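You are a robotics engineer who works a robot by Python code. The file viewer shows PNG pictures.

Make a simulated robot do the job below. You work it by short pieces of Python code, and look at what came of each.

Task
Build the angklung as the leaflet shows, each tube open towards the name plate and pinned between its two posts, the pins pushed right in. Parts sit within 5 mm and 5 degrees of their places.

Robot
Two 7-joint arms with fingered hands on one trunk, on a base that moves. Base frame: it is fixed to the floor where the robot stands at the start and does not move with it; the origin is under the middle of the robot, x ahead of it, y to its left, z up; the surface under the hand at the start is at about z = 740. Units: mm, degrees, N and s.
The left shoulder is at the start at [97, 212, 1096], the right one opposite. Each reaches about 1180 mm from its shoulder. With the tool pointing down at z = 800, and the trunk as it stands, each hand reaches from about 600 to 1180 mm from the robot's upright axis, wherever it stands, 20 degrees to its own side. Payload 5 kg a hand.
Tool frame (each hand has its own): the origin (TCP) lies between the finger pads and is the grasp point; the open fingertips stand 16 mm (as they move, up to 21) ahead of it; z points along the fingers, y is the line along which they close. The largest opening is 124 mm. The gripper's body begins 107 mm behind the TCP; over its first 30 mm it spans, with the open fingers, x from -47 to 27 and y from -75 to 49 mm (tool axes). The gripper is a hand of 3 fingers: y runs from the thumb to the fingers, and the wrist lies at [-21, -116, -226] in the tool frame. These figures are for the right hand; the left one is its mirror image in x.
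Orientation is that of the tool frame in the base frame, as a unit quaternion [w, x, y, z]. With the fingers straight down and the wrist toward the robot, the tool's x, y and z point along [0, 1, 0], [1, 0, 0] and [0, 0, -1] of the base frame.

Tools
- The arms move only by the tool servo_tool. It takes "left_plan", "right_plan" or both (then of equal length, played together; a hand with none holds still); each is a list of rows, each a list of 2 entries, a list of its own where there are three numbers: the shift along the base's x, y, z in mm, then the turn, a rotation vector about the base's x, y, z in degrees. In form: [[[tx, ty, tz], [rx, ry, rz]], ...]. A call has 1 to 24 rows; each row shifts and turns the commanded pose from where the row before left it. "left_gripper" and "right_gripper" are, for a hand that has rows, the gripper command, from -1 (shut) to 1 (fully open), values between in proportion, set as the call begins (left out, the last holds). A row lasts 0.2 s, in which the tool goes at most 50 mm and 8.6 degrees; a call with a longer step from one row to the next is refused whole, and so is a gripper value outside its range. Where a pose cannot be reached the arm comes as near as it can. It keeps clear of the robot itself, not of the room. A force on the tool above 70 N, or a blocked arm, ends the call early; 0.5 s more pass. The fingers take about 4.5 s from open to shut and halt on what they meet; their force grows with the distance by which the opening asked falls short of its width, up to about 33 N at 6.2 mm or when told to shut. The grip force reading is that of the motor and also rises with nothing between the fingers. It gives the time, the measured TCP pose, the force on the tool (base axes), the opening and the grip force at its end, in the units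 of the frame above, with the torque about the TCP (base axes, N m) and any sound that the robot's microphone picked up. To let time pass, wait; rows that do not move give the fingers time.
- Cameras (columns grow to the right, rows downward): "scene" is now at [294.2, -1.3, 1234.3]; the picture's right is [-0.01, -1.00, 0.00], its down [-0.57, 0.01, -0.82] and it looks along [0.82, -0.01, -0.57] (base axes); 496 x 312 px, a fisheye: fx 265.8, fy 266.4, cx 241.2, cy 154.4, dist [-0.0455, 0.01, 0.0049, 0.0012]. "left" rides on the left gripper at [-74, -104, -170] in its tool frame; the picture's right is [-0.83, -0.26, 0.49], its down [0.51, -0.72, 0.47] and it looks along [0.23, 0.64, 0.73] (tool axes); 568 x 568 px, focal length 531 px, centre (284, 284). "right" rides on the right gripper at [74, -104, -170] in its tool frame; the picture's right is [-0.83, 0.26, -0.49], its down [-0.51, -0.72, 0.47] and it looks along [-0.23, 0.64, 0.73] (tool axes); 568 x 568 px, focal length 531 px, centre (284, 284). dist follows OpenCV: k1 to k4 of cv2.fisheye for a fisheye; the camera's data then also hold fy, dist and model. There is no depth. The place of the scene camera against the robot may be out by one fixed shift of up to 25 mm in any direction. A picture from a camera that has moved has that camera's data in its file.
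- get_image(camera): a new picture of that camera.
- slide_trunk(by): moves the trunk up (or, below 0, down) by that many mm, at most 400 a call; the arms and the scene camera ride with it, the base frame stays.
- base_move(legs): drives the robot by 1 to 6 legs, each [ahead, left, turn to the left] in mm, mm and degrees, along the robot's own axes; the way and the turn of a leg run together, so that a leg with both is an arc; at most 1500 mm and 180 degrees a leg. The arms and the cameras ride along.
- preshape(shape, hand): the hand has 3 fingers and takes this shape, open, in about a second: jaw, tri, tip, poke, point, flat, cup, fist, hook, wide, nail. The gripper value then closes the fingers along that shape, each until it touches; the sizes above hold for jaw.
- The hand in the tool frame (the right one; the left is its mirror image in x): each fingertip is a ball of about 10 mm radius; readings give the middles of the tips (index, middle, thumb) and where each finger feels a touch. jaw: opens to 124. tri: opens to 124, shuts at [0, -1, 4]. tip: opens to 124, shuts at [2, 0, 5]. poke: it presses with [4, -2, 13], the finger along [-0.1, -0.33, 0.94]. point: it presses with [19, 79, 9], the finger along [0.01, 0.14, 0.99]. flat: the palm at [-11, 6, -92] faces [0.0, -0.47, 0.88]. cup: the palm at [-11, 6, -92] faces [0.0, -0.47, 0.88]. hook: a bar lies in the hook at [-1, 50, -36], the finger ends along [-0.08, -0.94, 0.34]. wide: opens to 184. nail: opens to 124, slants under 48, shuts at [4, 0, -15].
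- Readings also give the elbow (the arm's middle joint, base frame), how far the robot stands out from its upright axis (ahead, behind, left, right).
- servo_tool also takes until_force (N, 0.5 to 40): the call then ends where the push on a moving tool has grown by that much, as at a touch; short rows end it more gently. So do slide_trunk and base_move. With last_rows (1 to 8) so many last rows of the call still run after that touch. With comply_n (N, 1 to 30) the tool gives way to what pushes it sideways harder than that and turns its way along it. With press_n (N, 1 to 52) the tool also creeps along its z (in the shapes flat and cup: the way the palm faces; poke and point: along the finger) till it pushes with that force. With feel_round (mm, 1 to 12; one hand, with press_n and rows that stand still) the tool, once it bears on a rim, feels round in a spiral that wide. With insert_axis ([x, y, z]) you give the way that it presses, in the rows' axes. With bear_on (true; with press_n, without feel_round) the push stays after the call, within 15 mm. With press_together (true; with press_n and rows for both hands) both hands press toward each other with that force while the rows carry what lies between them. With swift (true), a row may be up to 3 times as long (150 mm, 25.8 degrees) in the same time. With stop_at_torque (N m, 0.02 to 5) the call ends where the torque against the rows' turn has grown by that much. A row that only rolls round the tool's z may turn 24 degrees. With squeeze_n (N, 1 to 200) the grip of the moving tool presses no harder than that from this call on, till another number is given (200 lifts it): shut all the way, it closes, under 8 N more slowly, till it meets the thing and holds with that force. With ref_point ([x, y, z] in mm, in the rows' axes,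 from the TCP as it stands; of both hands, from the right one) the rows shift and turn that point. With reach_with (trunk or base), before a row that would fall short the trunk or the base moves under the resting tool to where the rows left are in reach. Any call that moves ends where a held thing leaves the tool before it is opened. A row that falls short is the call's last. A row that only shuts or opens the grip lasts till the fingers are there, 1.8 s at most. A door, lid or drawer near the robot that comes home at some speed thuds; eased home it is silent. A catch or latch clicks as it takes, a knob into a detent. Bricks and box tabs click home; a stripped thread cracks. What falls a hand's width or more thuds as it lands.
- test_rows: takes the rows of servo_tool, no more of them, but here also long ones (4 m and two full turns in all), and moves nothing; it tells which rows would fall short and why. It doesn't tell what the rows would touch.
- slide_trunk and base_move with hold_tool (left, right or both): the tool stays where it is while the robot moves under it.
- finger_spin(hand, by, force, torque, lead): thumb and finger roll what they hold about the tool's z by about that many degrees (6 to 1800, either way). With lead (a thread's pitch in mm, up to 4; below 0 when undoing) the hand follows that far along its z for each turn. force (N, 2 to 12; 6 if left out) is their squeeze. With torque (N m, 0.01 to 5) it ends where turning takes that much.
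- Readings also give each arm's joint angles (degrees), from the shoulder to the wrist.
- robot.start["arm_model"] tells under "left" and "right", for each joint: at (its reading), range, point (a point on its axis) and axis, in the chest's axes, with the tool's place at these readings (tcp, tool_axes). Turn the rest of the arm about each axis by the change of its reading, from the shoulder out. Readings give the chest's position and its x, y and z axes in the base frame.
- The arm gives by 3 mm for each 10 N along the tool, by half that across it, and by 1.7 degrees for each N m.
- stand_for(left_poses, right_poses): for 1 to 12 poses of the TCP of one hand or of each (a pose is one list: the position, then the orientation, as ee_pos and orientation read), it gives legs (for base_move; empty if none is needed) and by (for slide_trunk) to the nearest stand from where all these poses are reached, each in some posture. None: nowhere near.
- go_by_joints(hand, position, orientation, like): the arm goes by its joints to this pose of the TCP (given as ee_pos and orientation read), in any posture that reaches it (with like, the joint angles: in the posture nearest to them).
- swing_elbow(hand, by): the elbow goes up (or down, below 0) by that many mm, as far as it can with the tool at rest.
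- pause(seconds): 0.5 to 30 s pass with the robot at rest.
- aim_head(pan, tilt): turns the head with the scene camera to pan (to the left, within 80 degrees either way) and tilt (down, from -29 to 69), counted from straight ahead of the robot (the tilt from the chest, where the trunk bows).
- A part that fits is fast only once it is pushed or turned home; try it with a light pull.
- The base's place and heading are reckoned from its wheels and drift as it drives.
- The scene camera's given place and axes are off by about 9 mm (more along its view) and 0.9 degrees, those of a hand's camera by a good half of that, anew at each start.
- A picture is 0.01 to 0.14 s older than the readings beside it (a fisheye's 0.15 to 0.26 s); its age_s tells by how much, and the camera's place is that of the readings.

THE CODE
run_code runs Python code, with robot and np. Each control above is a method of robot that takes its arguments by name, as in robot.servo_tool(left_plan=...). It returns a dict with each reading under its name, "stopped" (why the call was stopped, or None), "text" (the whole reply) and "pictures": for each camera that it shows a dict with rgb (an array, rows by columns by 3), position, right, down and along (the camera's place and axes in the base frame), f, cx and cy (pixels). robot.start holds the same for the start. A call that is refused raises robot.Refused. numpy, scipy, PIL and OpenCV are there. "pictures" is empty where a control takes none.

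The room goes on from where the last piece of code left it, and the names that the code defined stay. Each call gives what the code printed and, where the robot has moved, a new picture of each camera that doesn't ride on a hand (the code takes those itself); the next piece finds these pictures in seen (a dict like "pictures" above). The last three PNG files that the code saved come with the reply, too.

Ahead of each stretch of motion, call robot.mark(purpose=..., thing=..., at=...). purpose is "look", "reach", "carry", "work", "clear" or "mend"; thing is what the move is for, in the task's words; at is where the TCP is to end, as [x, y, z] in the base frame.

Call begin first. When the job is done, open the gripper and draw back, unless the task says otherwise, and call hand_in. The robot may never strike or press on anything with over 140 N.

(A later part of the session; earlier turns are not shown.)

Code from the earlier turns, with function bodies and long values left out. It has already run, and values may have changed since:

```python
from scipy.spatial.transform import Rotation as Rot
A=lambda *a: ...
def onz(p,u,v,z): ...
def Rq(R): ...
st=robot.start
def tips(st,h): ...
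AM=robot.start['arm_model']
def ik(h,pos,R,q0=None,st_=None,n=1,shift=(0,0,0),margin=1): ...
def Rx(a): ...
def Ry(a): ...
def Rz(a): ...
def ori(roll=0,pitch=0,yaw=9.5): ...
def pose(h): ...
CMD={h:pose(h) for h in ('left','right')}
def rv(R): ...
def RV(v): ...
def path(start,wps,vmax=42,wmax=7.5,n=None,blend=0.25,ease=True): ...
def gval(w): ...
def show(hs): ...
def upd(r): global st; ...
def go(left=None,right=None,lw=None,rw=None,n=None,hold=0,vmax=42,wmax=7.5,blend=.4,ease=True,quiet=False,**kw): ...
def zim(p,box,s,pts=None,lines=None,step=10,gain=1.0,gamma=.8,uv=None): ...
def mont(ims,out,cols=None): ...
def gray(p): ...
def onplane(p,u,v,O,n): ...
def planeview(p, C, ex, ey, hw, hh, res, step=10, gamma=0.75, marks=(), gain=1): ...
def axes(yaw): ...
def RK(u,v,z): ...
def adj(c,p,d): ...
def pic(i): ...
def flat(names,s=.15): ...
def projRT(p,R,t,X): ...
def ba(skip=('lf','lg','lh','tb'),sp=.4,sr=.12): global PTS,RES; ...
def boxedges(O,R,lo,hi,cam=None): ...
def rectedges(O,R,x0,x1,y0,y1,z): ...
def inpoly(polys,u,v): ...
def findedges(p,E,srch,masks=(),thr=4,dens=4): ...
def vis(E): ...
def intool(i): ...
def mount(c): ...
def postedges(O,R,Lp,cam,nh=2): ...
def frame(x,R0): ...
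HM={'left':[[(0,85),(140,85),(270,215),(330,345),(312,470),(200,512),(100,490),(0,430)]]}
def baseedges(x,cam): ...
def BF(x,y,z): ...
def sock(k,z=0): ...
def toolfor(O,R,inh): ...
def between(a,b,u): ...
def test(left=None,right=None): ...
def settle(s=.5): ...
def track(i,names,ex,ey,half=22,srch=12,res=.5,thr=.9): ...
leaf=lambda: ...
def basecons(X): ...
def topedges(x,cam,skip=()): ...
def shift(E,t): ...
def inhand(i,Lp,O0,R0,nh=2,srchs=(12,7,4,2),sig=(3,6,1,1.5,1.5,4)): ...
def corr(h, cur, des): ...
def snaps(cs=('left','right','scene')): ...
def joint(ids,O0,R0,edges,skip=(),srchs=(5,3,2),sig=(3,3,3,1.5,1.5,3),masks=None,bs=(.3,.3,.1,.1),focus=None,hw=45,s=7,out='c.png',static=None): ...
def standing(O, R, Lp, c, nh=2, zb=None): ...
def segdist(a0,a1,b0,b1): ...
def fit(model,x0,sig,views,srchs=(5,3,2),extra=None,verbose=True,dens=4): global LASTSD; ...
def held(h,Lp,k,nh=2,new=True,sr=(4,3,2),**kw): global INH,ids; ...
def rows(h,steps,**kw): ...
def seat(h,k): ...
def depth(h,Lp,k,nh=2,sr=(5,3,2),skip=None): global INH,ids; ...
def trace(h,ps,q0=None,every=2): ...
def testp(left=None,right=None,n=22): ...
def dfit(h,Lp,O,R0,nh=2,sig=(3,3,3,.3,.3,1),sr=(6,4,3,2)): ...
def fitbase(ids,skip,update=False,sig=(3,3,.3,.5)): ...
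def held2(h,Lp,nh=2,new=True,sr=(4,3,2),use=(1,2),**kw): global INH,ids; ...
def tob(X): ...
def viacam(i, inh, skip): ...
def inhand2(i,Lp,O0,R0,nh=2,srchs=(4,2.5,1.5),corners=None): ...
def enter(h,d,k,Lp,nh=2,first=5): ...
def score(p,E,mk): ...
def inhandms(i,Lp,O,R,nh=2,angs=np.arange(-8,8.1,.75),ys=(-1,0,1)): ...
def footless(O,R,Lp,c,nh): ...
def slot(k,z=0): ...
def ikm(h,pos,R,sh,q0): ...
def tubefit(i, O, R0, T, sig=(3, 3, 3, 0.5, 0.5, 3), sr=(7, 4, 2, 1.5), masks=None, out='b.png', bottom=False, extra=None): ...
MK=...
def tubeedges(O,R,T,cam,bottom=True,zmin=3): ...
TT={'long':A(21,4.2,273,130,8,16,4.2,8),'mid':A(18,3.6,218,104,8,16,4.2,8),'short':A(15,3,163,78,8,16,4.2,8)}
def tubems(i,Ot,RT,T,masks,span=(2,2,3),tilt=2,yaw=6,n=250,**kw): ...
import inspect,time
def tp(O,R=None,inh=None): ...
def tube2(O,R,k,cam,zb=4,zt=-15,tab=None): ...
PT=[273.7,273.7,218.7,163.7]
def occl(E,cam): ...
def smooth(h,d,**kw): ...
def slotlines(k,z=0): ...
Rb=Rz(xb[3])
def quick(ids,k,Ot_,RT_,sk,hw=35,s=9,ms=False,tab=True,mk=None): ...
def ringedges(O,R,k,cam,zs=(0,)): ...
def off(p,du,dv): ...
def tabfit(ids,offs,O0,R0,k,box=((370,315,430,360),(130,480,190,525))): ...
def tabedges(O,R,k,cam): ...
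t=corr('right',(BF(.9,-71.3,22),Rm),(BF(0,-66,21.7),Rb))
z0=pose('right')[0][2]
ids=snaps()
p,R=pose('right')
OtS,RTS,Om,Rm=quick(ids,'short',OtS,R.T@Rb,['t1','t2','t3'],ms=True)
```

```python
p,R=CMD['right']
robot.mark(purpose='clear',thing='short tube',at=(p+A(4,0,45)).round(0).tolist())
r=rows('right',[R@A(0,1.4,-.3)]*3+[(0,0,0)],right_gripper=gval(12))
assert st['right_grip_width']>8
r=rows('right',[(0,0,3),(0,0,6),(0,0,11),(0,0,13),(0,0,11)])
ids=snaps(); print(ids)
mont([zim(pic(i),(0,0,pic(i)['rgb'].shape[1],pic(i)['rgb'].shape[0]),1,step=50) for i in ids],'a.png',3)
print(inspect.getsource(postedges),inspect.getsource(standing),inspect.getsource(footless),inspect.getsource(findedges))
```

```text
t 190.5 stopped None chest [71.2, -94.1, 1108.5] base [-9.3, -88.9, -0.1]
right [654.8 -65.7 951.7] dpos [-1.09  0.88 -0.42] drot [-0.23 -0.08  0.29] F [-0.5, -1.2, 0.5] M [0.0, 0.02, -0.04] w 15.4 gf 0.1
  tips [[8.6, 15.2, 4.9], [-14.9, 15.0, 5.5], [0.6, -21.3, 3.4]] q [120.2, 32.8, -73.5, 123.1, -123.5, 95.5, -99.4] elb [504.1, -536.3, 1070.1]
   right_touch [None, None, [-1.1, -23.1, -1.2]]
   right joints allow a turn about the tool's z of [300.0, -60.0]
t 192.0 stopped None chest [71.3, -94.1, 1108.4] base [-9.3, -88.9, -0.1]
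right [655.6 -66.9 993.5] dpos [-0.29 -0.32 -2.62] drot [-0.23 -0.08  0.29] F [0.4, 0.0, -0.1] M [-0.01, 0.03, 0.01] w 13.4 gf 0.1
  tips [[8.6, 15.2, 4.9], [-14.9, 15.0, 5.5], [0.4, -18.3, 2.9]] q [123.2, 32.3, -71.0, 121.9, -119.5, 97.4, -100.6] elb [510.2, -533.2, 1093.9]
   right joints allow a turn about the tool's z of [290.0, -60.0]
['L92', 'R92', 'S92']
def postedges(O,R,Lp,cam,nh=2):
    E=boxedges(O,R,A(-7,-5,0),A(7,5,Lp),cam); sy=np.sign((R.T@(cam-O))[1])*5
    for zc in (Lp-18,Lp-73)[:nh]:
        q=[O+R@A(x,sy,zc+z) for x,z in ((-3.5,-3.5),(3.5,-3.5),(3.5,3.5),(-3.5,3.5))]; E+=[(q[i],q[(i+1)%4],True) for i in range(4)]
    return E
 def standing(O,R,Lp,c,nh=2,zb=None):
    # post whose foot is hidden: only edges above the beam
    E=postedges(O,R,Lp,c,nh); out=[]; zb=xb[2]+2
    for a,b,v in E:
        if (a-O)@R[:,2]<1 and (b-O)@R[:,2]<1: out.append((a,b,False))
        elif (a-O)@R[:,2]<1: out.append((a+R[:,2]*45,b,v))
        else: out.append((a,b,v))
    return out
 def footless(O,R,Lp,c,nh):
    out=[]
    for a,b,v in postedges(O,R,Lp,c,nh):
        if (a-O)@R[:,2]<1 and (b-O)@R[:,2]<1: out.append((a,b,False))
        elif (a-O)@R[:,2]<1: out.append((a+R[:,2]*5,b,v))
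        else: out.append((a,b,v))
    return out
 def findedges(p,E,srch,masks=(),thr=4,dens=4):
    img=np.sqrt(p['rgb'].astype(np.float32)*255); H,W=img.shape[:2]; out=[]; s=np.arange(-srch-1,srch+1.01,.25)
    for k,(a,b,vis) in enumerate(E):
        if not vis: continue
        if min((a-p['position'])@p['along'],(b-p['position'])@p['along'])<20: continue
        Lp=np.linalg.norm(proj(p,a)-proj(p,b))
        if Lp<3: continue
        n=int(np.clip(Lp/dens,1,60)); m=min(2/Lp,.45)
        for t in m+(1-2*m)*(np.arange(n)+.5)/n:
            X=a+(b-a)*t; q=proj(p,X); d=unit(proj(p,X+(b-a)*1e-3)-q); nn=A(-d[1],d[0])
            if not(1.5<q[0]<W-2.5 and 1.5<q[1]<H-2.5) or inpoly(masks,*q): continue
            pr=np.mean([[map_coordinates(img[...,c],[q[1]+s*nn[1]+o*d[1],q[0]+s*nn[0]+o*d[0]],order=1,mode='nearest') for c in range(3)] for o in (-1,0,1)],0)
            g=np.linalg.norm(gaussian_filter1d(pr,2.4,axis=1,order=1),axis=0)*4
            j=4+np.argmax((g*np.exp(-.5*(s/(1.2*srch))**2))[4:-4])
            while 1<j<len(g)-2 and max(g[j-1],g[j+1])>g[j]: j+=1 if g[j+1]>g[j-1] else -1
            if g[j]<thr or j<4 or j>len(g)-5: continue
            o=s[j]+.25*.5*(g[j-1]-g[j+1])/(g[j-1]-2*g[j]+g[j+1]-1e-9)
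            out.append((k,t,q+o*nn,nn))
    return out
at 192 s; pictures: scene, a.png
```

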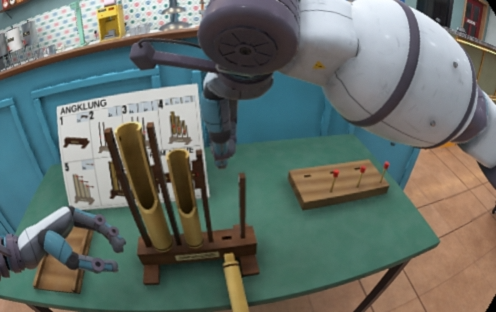

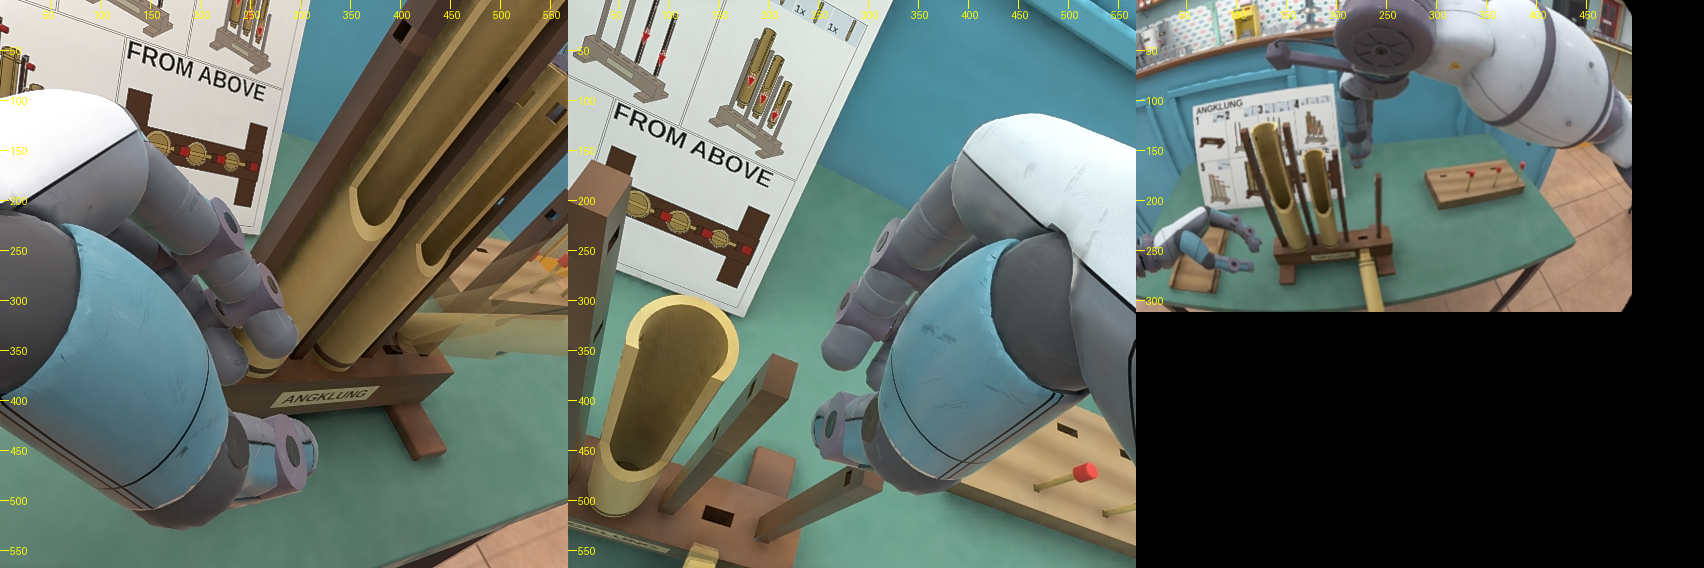

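```python
r=upd(robot.pause(seconds=0.5)); print(r['text'][-600:])
ids=snaps(); print(ids)
mont([zim(pic(i),(0,0,pic(i)['rgb'].shape[1],pic(i)['rgb'].shape[0]),1,step=50) for i in ids],'a.png',3)
show(['right'])
```

```text
ht_mean force: [-0.06, 0.22, 0.12]
right_moment: [-0.01, -0.06, -0.01]
right_grip_width: 12.6
right_gripper_force: 0.0
right_shape: jaw
right_fingertips: [[8.6, 15.2, 4.9], [-14.9, 15.0, 5.5], [-0.8, -17.9, 3.1]]
right_joint angles: [123.2, 32.3, -71.0, 121.9, -119.5, 97.5, -100.6]
right_elbow: [510.2, -533.2, 1093.9]
trunk travel left (down, up): [-287.0, 277.0]
robot x, y, heading: [-9.3, -88.9, -0.1]
stands out: [734.0, 296.0, 775.0, 523.0]
chest position: [71.2, -94.1, 1108.4]
chest axes: [[0.813, -0.0019, -0.5823], [0.0024, 1.0, 0.0], [0.5823, -0.0014, 0.813]]
head pan, tilt: [-0.6, 35.0]
['L93', 'R93', 'S93']
t 193.2 stopped None chest [71.2, -94.1, 1108.4] base [-9.3, -88.9, -0.1]
right [655.5 -66.8 993.7] dpos [-0.39 -0.22 -2.42] drot [-0.23 -0.08  0.29] F [-0.2, 0.0, 0.1] M [-0.01, -0.06, -0.01] w 12.6 gf 0.0
  tips [[8.6, 15.2, 4.9], [-14.9, 15.0, 5.5], [-0.8, -17.9, 3.1]] q [123.2, 32.3, -71.0, 121.9, -119.5, 97.5, -100.6] elb [510.2, -533.2, 1093.9]
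   left_mean force [-0.03, 0.09, 0.13]
   right_mean force [-0.06, 0.22, 0.12]
at 193 s; pictures: scene, a.png
```

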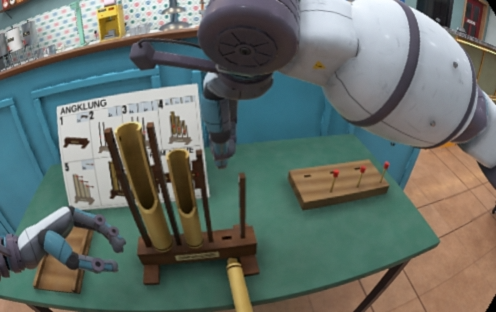

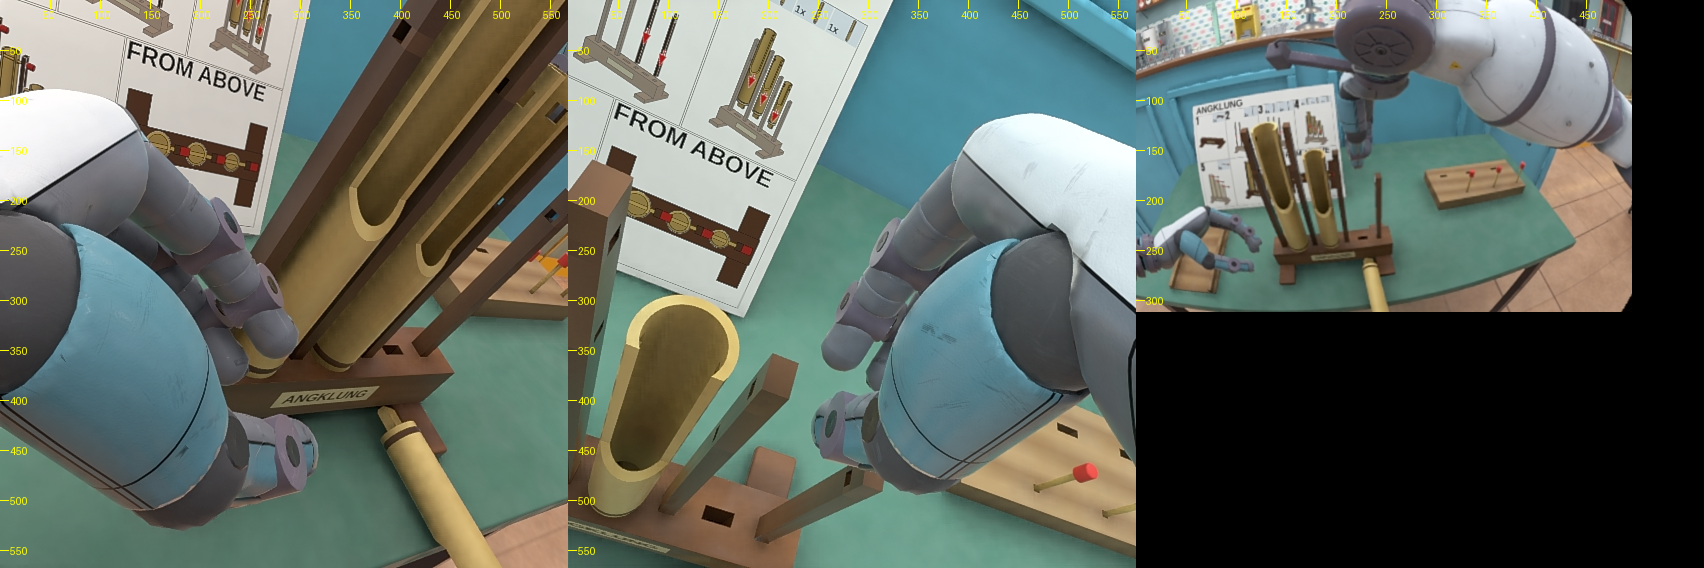

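```python
r=upd(robot.pause(seconds=0.5)); print([ (k,v) for k,v in st.items() if 'sound' in k.lower() or 'hear' in k.lower()], st['clock'])
ids=snaps(); print(ids)
mont([zim(pic(i),(350,380,568,568),4,step=20) for i in ('L93',ids[0])],'a.png',2)
zim(pic(ids[2]),(190,235,290,312),10).save('b.png')
```

```text
[] 193.7
['L94', 'R94', 'S94']
at 194 s; pictures: scene, a.png, b.png
```

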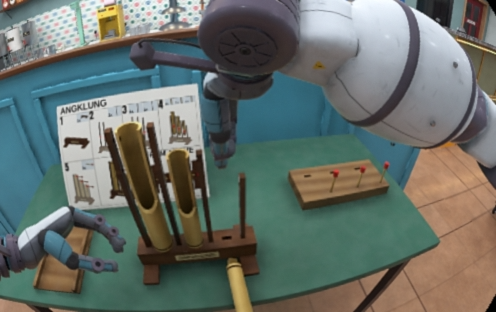

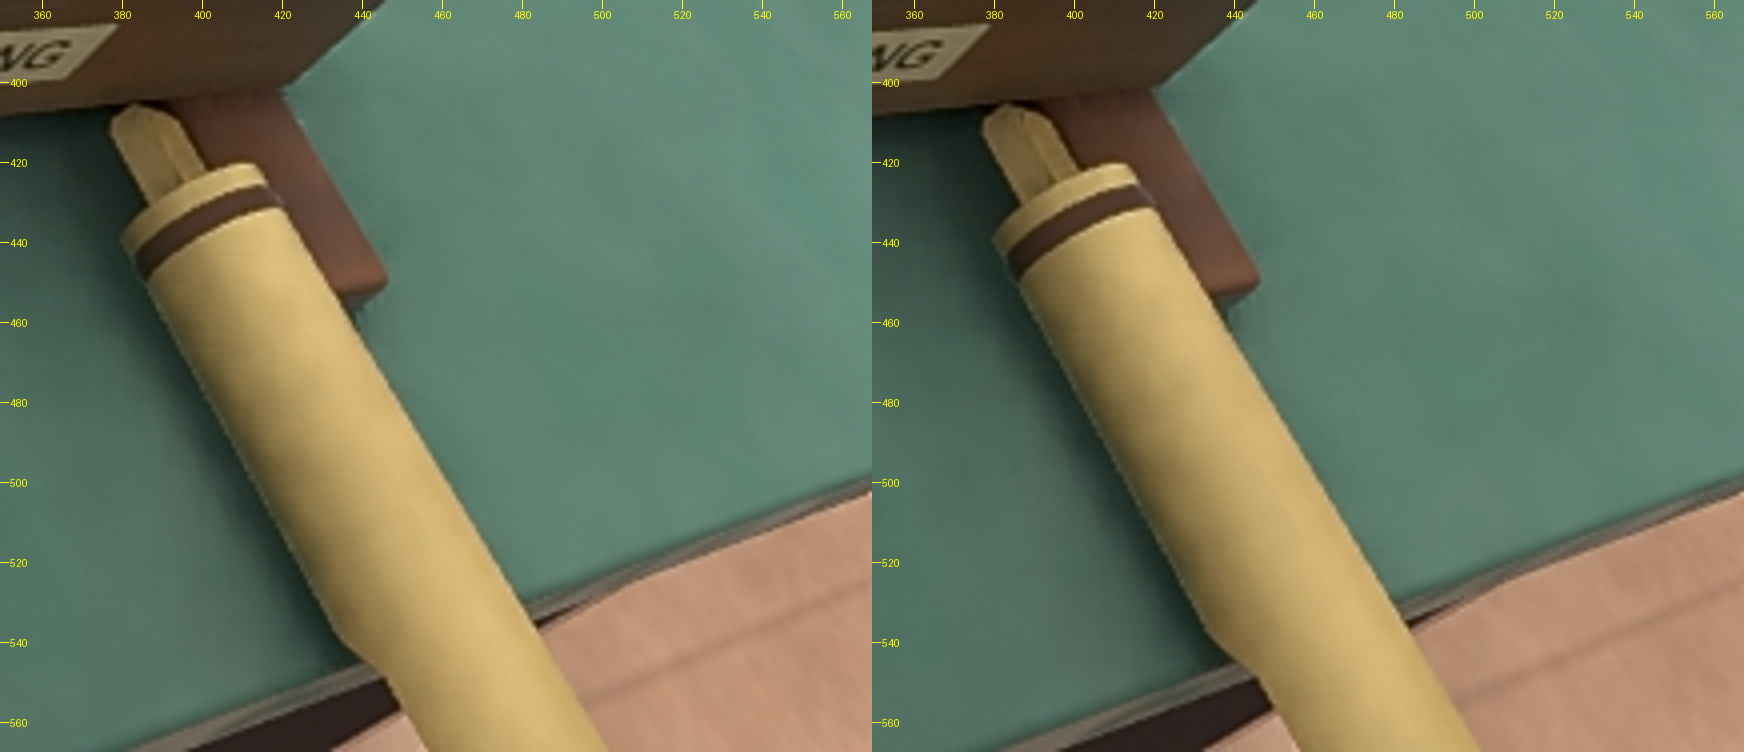

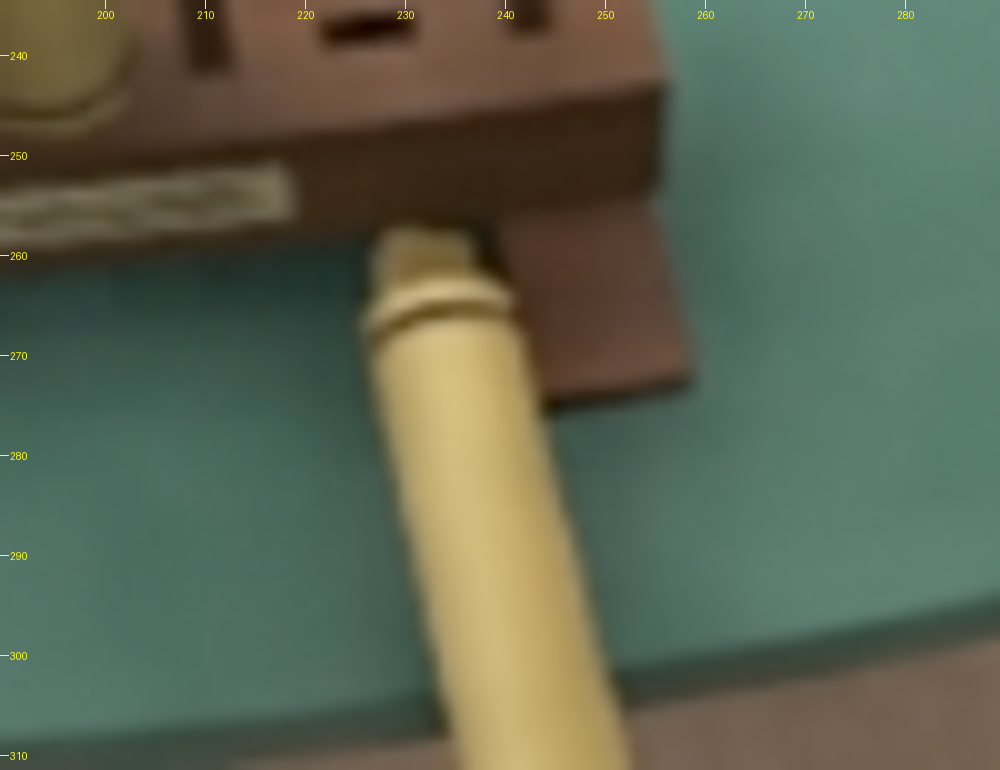

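```python
def lying(O,R,cam,k='short'):
    T=TT[k]; E=tubeedges(O,R,T,cam,False,12); r=T[0]; c=R.T@(cam-O)
    E+=ringedges(O,R,k,cam)
    tx,ty=3.9,9.4; sx=np.sign(c[0]); sy=np.sign(c[1])
    for x,y in ((sx*tx,sy*ty),(-sx*tx,sy*ty),(sx*tx,-sy*ty)): E.append((R@A(x,y,-15)+O,R@A(x,y,-5)+O,True))
    return E
out=[]
for ang in (20,35,50):
    R0=Rb@Rx(ang)@Ry(-90)
    V=[(off(pic(ids[0]),1.4,-1.2),HM['left'],.6),(pic(ids[2]),[],.7)]
    def mod(x,i,p): return shift(lying(*frame(x,R0),p['position']),x[6:9]*(i==1))
    # start from the picture
    O0=onz(V[0][0],399,432,755.5)
    x=fit(mod,[*O0,0,0,0,0,0,0],(4,4,1,10,10,5,.7,.7,.7),V,(6,4,2,1.5),verbose=False); O,R=frame(x,R0)
    print(ang,tob(O),O,'axis',Rb.T@R[:,2],'open',Rb.T@-R[:,0]); out.append((O,R,x,R0))
O,R,x,R0=out[1]
mont([zim(V[0][0],(350,380,568,568),4,step=20,lines=vis(mod(x,0,V[0][0]))),zim(V[1][0],(200,237,280,312),10,lines=vis(mod(x,1,V[1][0])))],'a.png',2)
print([tob(onz(V[0][0],u,v,740.5)) for u,v in ((400,558),(500,524),(560,502),(446,450),(420,403))])
```

```text
n,med [(64, 0.17), (15, 0.23)]
20 [-49.22 -71.   -39.41] [591.28 -80.63 754.98] axis [-1.   -0.05 -0.  ] open [-0.01  0.4  -0.92]
 n,med [(64, 0.18), (15, 0.23)]
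35 [-49.23 -70.98 -39.4 ] [591.28 -80.62 754.99] axis [-1.   -0.05 -0.  ] open [-0.01  0.4  -0.92]
 n,med [(66, 0.16), (16, 0.35)]
50 [-49.3  -70.78 -39.28] [591.17 -80.43 755.11] axis [-1.   -0.05 -0.  ] open [-0.04  0.81 -0.58]
[array([-129.83,  -29.01,  -53.89]), array([-131.17, -145.34,  -53.89]), array([-131.09, -241.61,  -53.89]), array([ -65.95, -133.35,  -53.89]), array([ -20.24, -135.44,  -53.89])]
at 194 s; pictures: a.png
```

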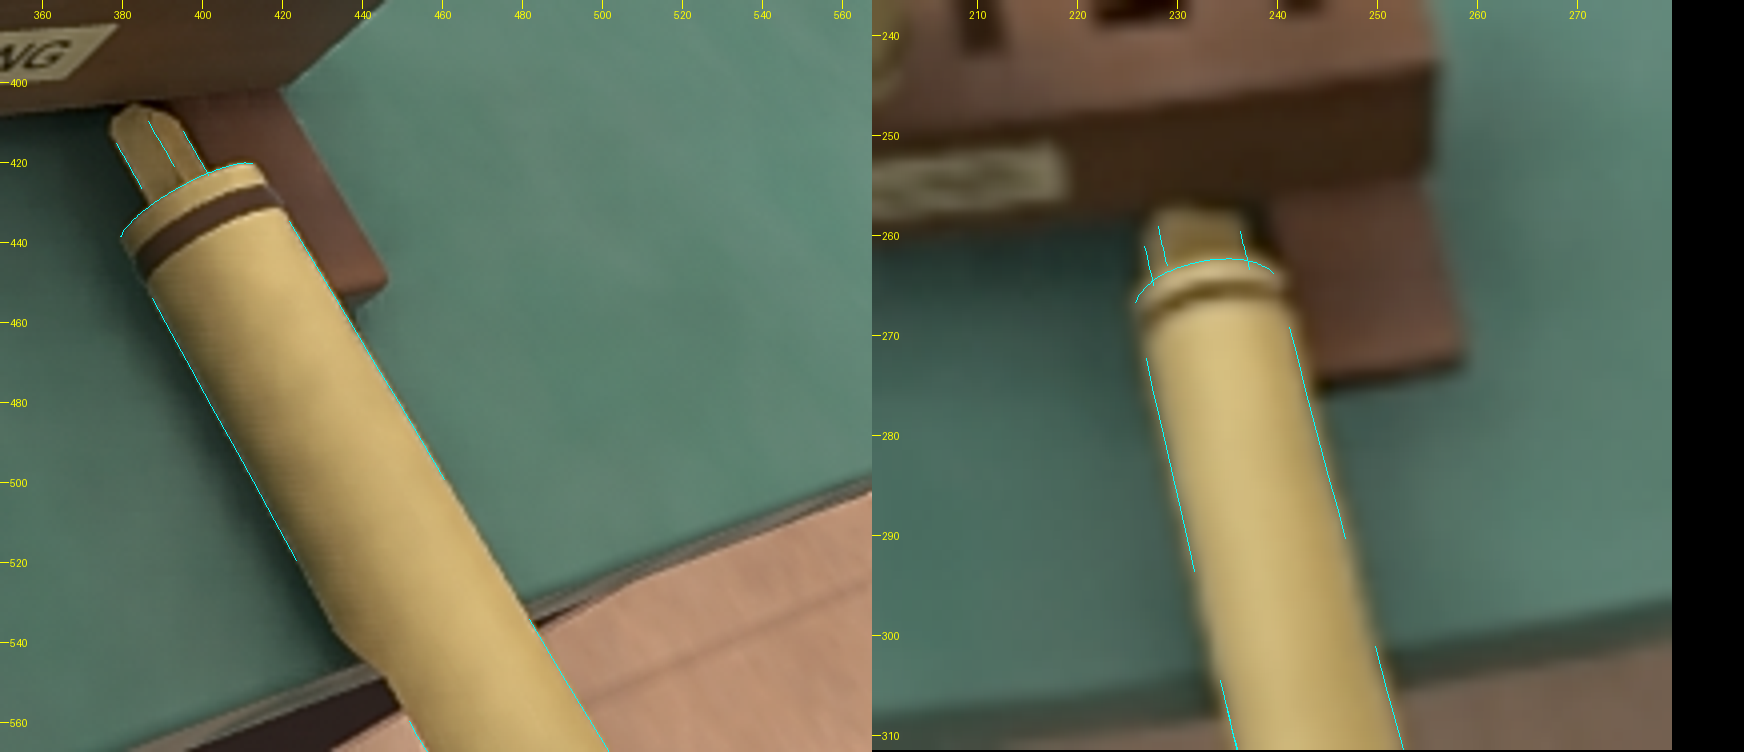

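```python
OL,RL=out[1][:2]
ax=RL[:,2]; yawT=np.degrees(np.arctan2(-ax[1],-ax[0])); print(yawT,AM['left']['range'])
RgL=ori(0,-8,yawT-90); print(RgL.round(2))
sg=54
gL=OL+ax*sg-RgL@A(0,0,3.5); print(gL,tob(gL))
inhT=(RgL.T@(OL-gL),RgL.T@RL); print(inhT)
inhA=(A(.5,-17,-2+160),A((0,1,0),(1,0,0),(0,0,-1)))
def marg(h,q): lo,hi=np.array(AM[h]['range']).T; return np.minimum(q-lo,hi-q).min()
def follow(h,start,wps,q0):
    q=q0; m=999; em=0
    for p,R in path(start,wps,n=8,ease=False):
        e,q,el,wr=ik(h,p,R,q0=q)[0]; m=min(m,marg(h,q)); em=max(em,e)
    return em,m,q,el,wr
res=follow('left',CMD['left'],[(gL+A(0,0,90),RgL),(gL,RgL)],st['left_joint angles']); print(res); qL=res[2]
testp([(gL+A(0,0,90),RgL),(gL,RgL)],None)
for pos in (BF(-100,-100,60),BF(-70,-220,50),BF(-40,-300,50)):
  for roll in (-45,-70,-90):
    for yaw in (-10,10):
        Rl=ori(roll,0,yaw); O=pos+Rl@inhT[0]; R=Rl@inhT[1]; pr,Rr=toolfor(O,R,inhA)
        a=follow('left',(gL+A(0,0,60),RgL),[(pos,Rl)],qL); b=follow('right',CMD['right'],[(pr,Rr)],st['right_joint angles'])
        print(tob(pos).round(),roll,yaw,'L',*a[:4],'R',*b[:4])
```

```text
12.310744691507152 [[-66.0, 170.0], [-23.0, 147.0], [-147.0, 147.0], [2.0, 144.0], [-164.0, 164.0], [-115.0, 115.0], [-172.0, 172.0]]
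[[ 0.98  0.21  0.03]
 [ 0.21 -0.97 -0.14]
 [ 0.    0.14 -0.99]]
[538.42 -91.66 758.2 ] [-103.19  -73.09  -36.19]
(array([54.  ,  0.04,  3.25]), array([[-0.  , -0.  , -1.  ],
       [ 0.52, -0.85, -0.  ],
       [-0.85, -0.52,  0.  ]]))
(0, np.float64(6.0), array([ 88.,  50., -66., 129.,  73., -55.,  -7.]), array([362., 462., 904.]), array([528.,  56., 965.]))
every row is in reach
left fingertips at the last pose, as now bent (base frame): [[534.0, -115.0, 755.0], [559.0, -111.0, 756.0], [533.0, -69.0, 750.0]]
[-100. -100.   60.] -45 -10 L 0 5.0 [ 72.  49. -46. 139.  48. -60.  80.] [309. 459. 842.] R 1.0 1.0 [  78.   77.  -51.  138.  -90.   14. -171.] [ 195. -765. 1010.]
[-100. -100.   60.] -45 10 L 18.1 1.0 [ 99.  53. -78. 143.  28. -64. 120.] [376. 475. 958.] R 59.8 1.0 [  60.   44.  -12.  132.  -90.   62. -171.] [ 261. -631.  790.]
[-100. -100.   60.] -70 -10 L 0 10.0 [ 57.  52. -40. 134.  57. -31.  76.] [230. 477. 813.] R 0 5.0 [ 107.   63.  -64.  139. -106.   50. -146.] [ 322. -720. 1034.]
[-100. -100.   60.] -70 10 L 1.3 1.0 [ 41.  37. -28. 143.  23. -49.  94.] [154. 389. 707.] R 18.8 1.0 [  93.   54.  -46.  131.  -90.   61. -171.] [ 354. -680.  958.]
[-100. -100.   60.] -90 -10 L 0 15.0 [ 63.  57. -57. 129. 114.  -1.  29.] [238. 501. 851.] R 0 10.0 [ 115.   46.  -65.  134. -106.   78. -142.] [ 438. -629. 1048.]
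[-100. -100.   60.] -90 10 L 0 7.0 [ 26.  23. -18. 137.  41. -30.  73.] [ 48. 296. 653.] R 0 5.0 [ 114.   46.  -64.  129.  -94.   72. -167.] [ 435. -631. 1041.]
[ -70. -220.   50.] -45 -10 L 0 14.0 [ 77.  31. -52. 129.  39. -67.  80.] [385. 336. 790.] R 44.2 1.0 [  41.   73.   -7.  134.  -90.   27. -171.] [ 135. -762.  957.]
[ -70. -220.   50.] -45 10 L 0 9.0 [ 68.  21. -49. 134.  15. -85.  93.] [355. 264. 726.] R 93.6 1.0 [  63.   15.   17.  117.  -90.  107. -171.] [ 329. -441.  705.]
[ -70. -220.   50.] -70 -10 L 0 15.0 [ 61.  31. -43. 125.  47. -42.  76.] [294. 345. 728.] R 2.3 1.0 [  86.   70.  -41.  130.  -90.   51. -171.] [ 245. -748.  999.]
[ -70. -220.   50.] -70 10 L 0 11.0 [ 46.  17. -35. 133.  15. -56.  86.] [203. 235. 646.] R 64.2 1.0 [  87.   61.  -37.  128.  -90.   65. -171.] [ 299. -715.  962.]
[ -70. -220.   50.] -90 -10 L 0 16.0 [ 54.  30. -42. 120.  65. -22.  64.] [247. 337. 701.] R 0 12.0 [ 112.   60.  -64.  129.  -98.   71. -160.] [ 352. -703. 1051.]
[ -70. -220.   50.] -90 10 L 0 15.0 [ 33.   8. -26. 128.  30. -34.  71.] [102. 168. 620.] R 34.0 1.0 [ 130.   60.  -84.  128.  -90.   61. -171.] [ 352. -705. 1122.]
[ -40. -300.   50.] -45 -10 L 0 15.0 [ 79.  20. -53. 119.  36. -68.  79.] [422. 255. 781.] R 69.5 1.0 [  40.   63.    4.  127.  -90.   44. -171.] [ 138. -734.  887.]
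[ -40. -300.   50.] -45 10 L 0 14.0 [ 73.  13. -52. 123.  13. -84.  92.] [391. 193. 732.] R 114.0 1.0 [  68.   15.   24.  106.  -89.  114. -171.] [ 360. -442.  727.]
[ -40. -300.   50.] -70 -10 L 0 16.0 [ 65.  21. -45. 117.  43. -45.  75.] [337. 263. 713.] R 31.5 1.0 [  87.   74.  -41.  125.  -90.   52. -171.] [ 224. -759. 1019.]
[ -40. -300.   50.] -70 10 L 0 15.0 [ 51.   7. -38. 124.  11. -56.  85.] [242. 156. 644.] R 94.4 1.0 [  89.   67.  -40.  123.  -90.   62. -171.] [ 270. -737.  995.]
[ -40. -300.   50.] -90 -10 L 0 17.0 [ 58.  19. -43. 112.  60. -25.  64.] [286. 252. 681.] R 4.6 1.0 [ 127.   67.  -81.  122.  -90.   62. -171.] [ 306. -732. 1106.]
[ -40. -300.   50.] -90 10 L 0 16.0 [ 38.  -1. -29. 119.  25. -34.  70.] [143.  92. 621.] R 64.1 1.0 [ 163.   62. -123.  126.  -90.   44. -171.] [ 298. -715. 1232.]
at 194 s; pictures: scene
```

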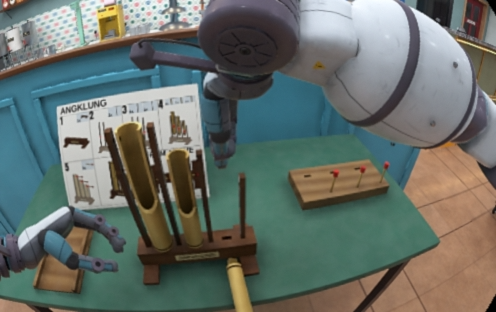

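```python
def hs(h,w):
    yt=10+w/2; S=[]
    for x in (8.5,-16): S+=[(x,yt,4.5,10),(x,yt+10,-13,11),(x,min(yt+24,yt*.6+32),-37,12),(x,48,-60,14),(x,42,-82,18)]
    S+=[(0,-yt,3,10),(0,-yt-11,-12.5,12),(0,-yt*.7-32,-37,15),(0,-50,-60,20),(0,-52,-85,28),(-3,20,-98,30),(-5,-15,-115,33),(-10,-55,-140,37),(-15,-85,-175,42),(-21,-116,-226,55),(74,-104,-175,22),(40,-95,-172,15)]
    S=np.array(S,float)
    if h=='left': S[:,0]*=-1
    return S
def world(h,p,R,w,el=None):
    S=hs(h,w); X=np.c_[S[:,:3]@R.T+p,S[:,3]]
    if el is not None:
        wr=X[-3,:3]; X=np.vstack([X,[[*(wr+(el-wr)*t),60] for t in np.linspace(.1,1,10)]])
    return X
TUBES=[(66,21,270),(0,18,215)]; PINS=[A(799,-337),A(814,-421),A(829,-505)]
def clear(X):
    Q=np.array([tob(x[:3]) for x in X]); r=X[:,3]; D={}
    box=lambda lo,hi:np.linalg.norm(np.maximum(np.maximum(A(*lo)-Q,Q-A(*hi)),0),axis=1)-r
    for k,y in enumerate((99,33,-33,-99)): D[f'p{k+1}']=box((-7,y-5,0),(7,y+5,PT[k]))
    for y,rr,H in TUBES: D[f't{y}']=np.hypot(np.maximum(np.hypot(Q[:,0],Q[:,1]-y)-rr,0),np.maximum(Q[:,2]-H,0))-r
    D['beam']=box((-24,-125,-44),(24,125,0)); D['foot']=box((-70,-121,-55),(70,-85,-44)); D['table']=box((-131,-700,-90),(500,700,-54.4))
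    for k,P_ in enumerate(PINS): D[f'pin{k}']=np.hypot(np.maximum(np.linalg.norm(X[:,:2]-P_,axis=1)-7,0),np.maximum(X[:,2]-841,0))-r
    return {k:(round(v.min()),int(v.argmin())) for k,v in D.items()}
def check(h,P,w,q0=None,extra=None,nshow=4):
    q=st[h+'_joint angles'] if q0 is None else q0; best={}; XS=[]; m=999; em=0
    for i,(p,R) in enumerate(P):
        e,q,el,wr=ik(h,p,R,q0=q)[0]; X=world(h,p,R,w,el); m=min(m,marg(h,q)); em=max(em,e)
        if extra is not None: X=np.vstack([X,np.c_[extra[:,:3]@R.T+p,extra[:,3]]])
        XS.append(X)
        for k,v in clear(X).items():
            if k not in best or v[0]<best[k][0]: best[k]=(*v,i)
    print(h,'err',em,'margin',m,q,sorted(best.items(),key=lambda a:a[1][0])[:nshow]); return XS,q
def mutual(XA,XB): return [round((np.linalg.norm(a[:,None,:3]-b[None,:,:3],axis=2)-a[:,None,3]-b[None,:,3]).min()) for a,b in zip(XA,XB)]
RgL=ori(0,-4,yawT-90); gL=OL+ax*54-RgL@A(0,0,3.5); inhT=(RgL.T@(OL-gL),RgL.T@RL)
HO=(BF(-95,-255,45),ori(-90,0,-16)); Oh,Rh=HO[0]+HO[1]@inhT[0],HO[1]@inhT[1]; prH,RrH=toolfor(Oh,Rh,inhA); print(Oh,rv(Rh),prH)
WL=[(BF(-135,30,70),ori(-28,0,-35)),(gL+A(0,0,75),RgL),(gL+A(0,0,42),RgL)]
WR=[(CMD['right'][0]+A(0,-50,30),CMD['right'][1]),(prH+A(30,-90,110),ori(0,0,30))]
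n=20
XL,qL=check('left',path(CMD['left'],WL,n=n,blend=.4),50); XR,qR=check('right',path(CMD['right'],WR,n=n,blend=.4),12); print(mutual(XL,XR))
XL,qL=check('left',path(WL[-1],[(gL,RgL)],n=4),50,qL)
tubeS=np.array([[*(inhT[0]+inhT[1][:,2]*s),15 if s>0 else 10] for s in (-10,15,40,80,110,145)])
WL2=[(gL+A(0,0,50),RgL),(BF(-110,-170,45),ori(-40,0,-48)),HO]
XL2,qL2=check('left',path((gL,RgL),WL2,n=22,blend=.4)[1:],30,qL,tubeS,6); print(mutual(XL2,[XR[-1]]*22))
XR2,qR2=check('right',path(WR[-1],[(prH+A(0,0,50),RrH),(prH,RrH)],n=8,blend=.4),12,qR); print(mutual(XR2,[XL2[-1][:-6]]*8))
testp(WL+[(gL,RgL)]+WL2,WR+[(prH,RrH)],n=24)
```

```text
[ 575.83 -272.81  785.39] [ 0.2  -0.19 46.37] [ 587.67 -261.55  943.46]
left err 0 margin 4.0 [ 89.  46. -59. 130.  74. -66.  -4.] [('t66', (13, 19, 17)), ('p1', (21, 7, 3)), ('p2', (29, 19, 18)), ('t0', (31, 9, 10))]
right err 0 margin 17.0 [ 119.   70.  -56.  125.  -92.   80. -155.] [('p3', (21, 11, 0)), ('p4', (33, 5, 0)), ('t0', (42, 11, 0)), ('p2', (79, 14, 0))]
[204, 208, 213, 216, 217, 217, 217, 217, 213, 211, 209, 208, 208, 208, 210, 212, 215, 219, 237, 248]
left err 0 margin 14.0 [ 85.  46. -61. 128.  71. -64.  -6.] [('table', (3, 10, 3)), ('foot', (7, 5, 3)), ('t66', (13, 19, 0)), ('p2', (29, 19, 0))]
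left err 0 margin 14.0 [ 56.  27. -45. 118.  73. -24.  55.] [('t66', (-32, 22, 9)), ('t0', (-30, 19, 9)), ('p2', (-26, 19, 10)), ('p1', (-8, 22, 9)), ('table', (-7, 24, 20)), ('p3', (1, 18, 10))]
[253, 239, 228, 218, 208, 200, 193, 187, 184, 182, 181, 179, 168, 158, 149, 141, 134, 128, 123, 120, 119]
right err 0 margin 11.0 [ 109.   66.  -60.  131.  -97.   70. -161.] [('p4', (112, 3, 7)), ('p3', (167, 3, 6)), ('beam', (177, 0, 7)), ('t0', (187, 3, 6))]
[183, 170, 153, 137, 121, 98, 80, 70]
every row is in reach
left fingertips at the last pose, as now bent (base frame): [[597.0, -280.0, 847.0], [598.0, -279.0, 822.0], [553.0, -266.0, 838.0]]
right fingertips at the last pose, as now bent (base frame): [[593.0, -244.0, 939.0], [609.0, -260.0, 939.0], [576.0, -273.0, 941.0]]
at 194 s; pictures: scene
```

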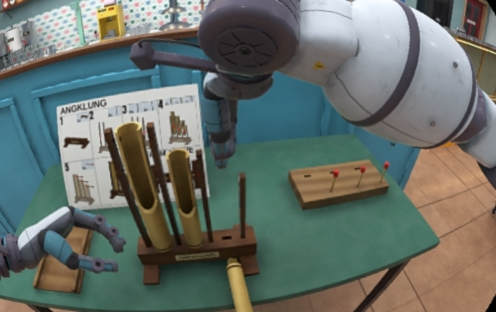

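```python
RgL=Rz(yawT)@Ry(-11)@Rz(-yawT)@ori(0,-4,yawT-90); gL=OL+ax*54-RgL@A(3.5*0,0,3.5)+A(0,0,-.3); inhT=(RgL.T@(OL-gL),RgL.T@RL); print(RgL.round(2),gL)
Rh=Rz(48); RHl=Rh@inhT[1].T; HO=(BF(-95,-250,85),RHl); Oh=HO[0]+HO[1]@inhT[0]; prH,RrH=toolfor(Oh,Rh,inhA); print(Oh,RHl.round(2),prH)
WL=[(BF(-140,35,72),ori(-25,0,-32)),(gL+A(-6,0,75),RgL),(gL+A(0,0,42),RgL)]
WR=[(CMD['right'][0]+A(0,-50,30),CMD['right'][1]),(prH+A(25,-70,80),ori(0,0,35))]
n=18
XL,qL=check('left',path(CMD['left'],WL,n=n,blend=.4),50); XR,qR=check('right',path(CMD['right'],WR,n=n,blend=.4),12); print(mutual(XL,XR))
XL,qL=check('left',path(WL[-1],[(gL,RgL)],n=4),50,qL)
tubeS=np.array([[*(inhT[0]+inhT[1][:,2]*s),15 if s>0 else 10] for s in (-10,15,40,80,110,145)])
WL2=[(gL+A(0,0,45),RgL),(BF(-112,-190,50),ori(-22,0,-38)),HO]
XL2,qL2=check('left',path((gL,RgL),WL2,n=22,blend=.4)[1:],30,qL,tubeS,6); print(mutual(XL2,[XR[-1]]*22))
XR2,qR2=check('right',path(WR[-1],[(prH+A(0,0,50),RrH),(prH,RrH)],n=8,blend=.4),12,qR); print(mutual(XR2,[XL2[-1][:-6]]*8))
testp(WL+[(gL,RgL)]+WL2,WR+[(prH,RrH)],n=24)
print(len(path(CMD['left'],WL,blend=.4)))
```

```text
[[ 0.96  0.2   0.2 ]
 [ 0.21 -0.98 -0.03]
 [ 0.19  0.07 -0.98]] [537.82 -92.04 757.86]
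[ 575.12 -267.8   824.74] [[ 0.06  0.97 -0.24]
 [ 0.18 -0.25 -0.95]
 [-0.98  0.01 -0.19]] [ 586.87 -255.5   982.74]
left err 0 margin 2.0 [ 91.  48. -64. 135.  62. -64.  -1.] [('t66', (23, 7, 4)), ('p1', (24, 2, 2)), ('t0', (42, 9, 8)), ('foot', (43, 5, 17))]
right err 0 margin 15.0 [ 119.   67.  -55.  125.  -90.   81. -157.] [('p3', (21, 11, 0)), ('p4', (33, 5, 0)), ('t0', (42, 11, 0)), ('p2', (79, 14, 0))]
[204, 207, 211, 212, 210, 209, 206, 202, 199, 197, 196, 196, 198, 199, 201, 204, 221, 233]
left err 0 margin 9.0 [ 87.  48. -66. 134.  58. -61.  -2.] [('table', (3, 10, 3)), ('foot', (8, 5, 3)), ('beam', (52, 5, 0)), ('t66', (55, 19, 0))]
left err 0 margin 9.0 [ 60.  27. -42. 124.  55. -38.  71.] [('beam', (5, 32, 0)), ('table', (19, 31, 14)), ('t0', (20, 19, 14)), ('t66', (25, 22, 13)), ('foot', (26, 33, 0)), ('p4', (27, 32, 2))]
[238, 222, 208, 194, 182, 170, 160, 152, 146, 142, 140, 139, 140, 130, 121, 112, 103, 95, 88, 84, 83]
right err 0 margin 10.0 [ 112.   64.  -58.  130.  -93.   74. -162.] [('p4', (121, 2, 7)), ('p3', (162, 3, 7)), ('t0', (183, 3, 7)), ('beam', (206, 0, 7))]
[149, 140, 129, 118, 104, 86, 71, 64]
every row is in reach
left fingertips at the last pose, as now bent (base frame): [[595.0, -276.0, 887.0], [598.0, -271.0, 862.0], [552.0, -262.0, 878.0]]
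right fingertips at the last pose, as now bent (base frame): [[591.0, -238.0, 978.0], [608.0, -253.0, 978.0], [576.0, -267.0, 980.0]]
17
at 194 s; pictures: scene
```

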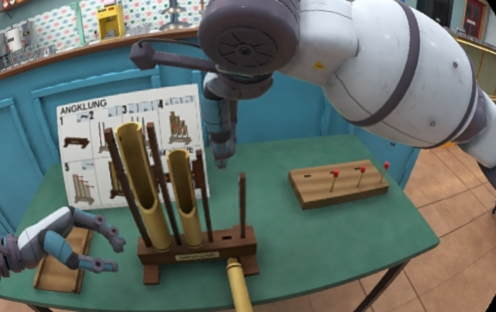

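```python
robot.mark(purpose='mend',thing='short tube',at=gL.round(0).tolist())
r=go(left=WL,right=WR,lw=52,n=18,hold=1)
ids=snaps(); print(ids)
V=[(pic(ids[0]),HM['left'],.6),(pic(ids[2]),[],.7)]
mont([zim(pic(i),(0,0,pic(i)['rgb'].shape[1],pic(i)['rgb'].shape[0]),1.3,step=50,lines=vis(lying(OL,RL,pic(i)['position']))) for i in (ids[0],ids[2])],'a.png',2)
print(tips(st,'left'))
```

```text
t 197.6 stopped None chest [71.3, -94.3, 1108.6] base [-9.3, -88.9, -0.1]
Traceback (most recent call last):
  File "code131", line 2, in <module>
    r=go(left=WL,right=WR,lw=52,n=18,hold=1)
  File "code9", line 62, in go
    if not quiet or r['stopped']: show(W)
                                  ~~~~^^^
  File "code9", line 40, in show
    p,R=pose(h)
        ~~~~^^^
  File "code9", line 5, in pose
    def pose(h): return np.array(st[h+'_ee_pos'],float),qR(st[h+'_orientation'])
                                                        ~~^^^^^^^^^^^^^^^^^^^^^^
TypeError: 'numpy.ndarray' object is not callable
at 198 s; pictures: scene
```

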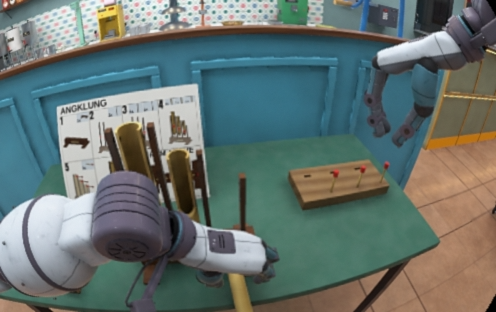

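```python
def qR(q): return Rot.from_quat([q[1],q[2],q[3],q[0]]).as_matrix()
import types,dis
G=globals(); used={}
for nme,f in list(G.items()):
    if isinstance(f,types.FunctionType) and f.__globals__ is G:
        def names(c):
            s={i.argval for i in dis.get_instructions(c) if i.opname=='LOAD_GLOBAL'}
            for k in c.co_consts:
                if isinstance(k,types.CodeType): s|=names(k)
            return s
        for u in names(f.__code__): used.setdefault(u,[]).append(nme)
print({u:v for u,v in used.items() if u in ('ax','out','PS','res','V','W','P','off','world','check','clear','hs','marg','follow','tp','PT','TAB','smooth','t','s','x','qL','sg','n','shift','ODO','SK','Rh','Oh','HO','qs','sh','pos','roll','yaw','el','wr','e','q','d','b','a','k')})
show(['left','right'])
ids=snaps(); print(ids)
mont([zim(pic(i),(0,0,pic(i)['rgb'].shape[1],pic(i)['rgb'].shape[0]),1.6,step=50,lines=vis(lying(OL,RL,pic(i)['position']))) for i in (ids[0],ids[2])],'a.png',2)
print(tips(st,'left'))
```

```text
{'shift': ['mod', 'joint', 'fitbase', 'viacam'], 'TAB': ['tube2'], 'PT': ['occl', 'clear'], 'SK': ['quick'], 'off': ['tabfit'], 'marg': ['follow', 'check'], 'hs': ['world'], 'world': ['check'], 'clear': ['check']}
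t 197.6 stopped None chest [71.3, -94.3, 1108.6] base [-9.3, -88.9, -0.1]
left [538.  -90.4 798.3] dpos [ 0.18  1.64 -1.56] drot [ 0.15  0.02 -0.03] F [-0.7, 0.2, -1.0] M [0.01, -0.01, -0.03] w 50.5 gf 0.1
  tips [[-8.6, 36.2, 5.0], [15.6, 35.4, 5.1], [-1.2, -36.2, 4.2]] q [85.9, 46.1, -58.7, 135.1, 61.5, -67.6, -3.1] elb [371.1, 439.1, 884.7]
right [ 611.2 -325.1 1063.6] dpos [-0.67  0.4   0.86] drot [0.11 0.2  0.49] F [0.0, 0.0, 0.1] M [0.01, 0.02, -0.02] w 12.5 gf 0.0
  tips [[8.6, 15.2, 4.9], [-14.9, 15.0, 5.5], [-0.8, -17.9, 3.1]] q [119.2, 66.7, -55.2, 124.2, -89.5, 81.0, -157.5] elb [301.3, -734.6, 1097.1]
   left joints allow a turn about the tool's z of [210.0, -50.0]
   right joints allow a turn about the tool's z of [340.0, -10.0]
['L95', 'R95', 'S95']
[[ 537.96 -127.71  794.14]
 [ 561.04 -121.89  798.62]
 [ 530.48  -55.36  791.57]]
at 198 s; pictures: a.png
```

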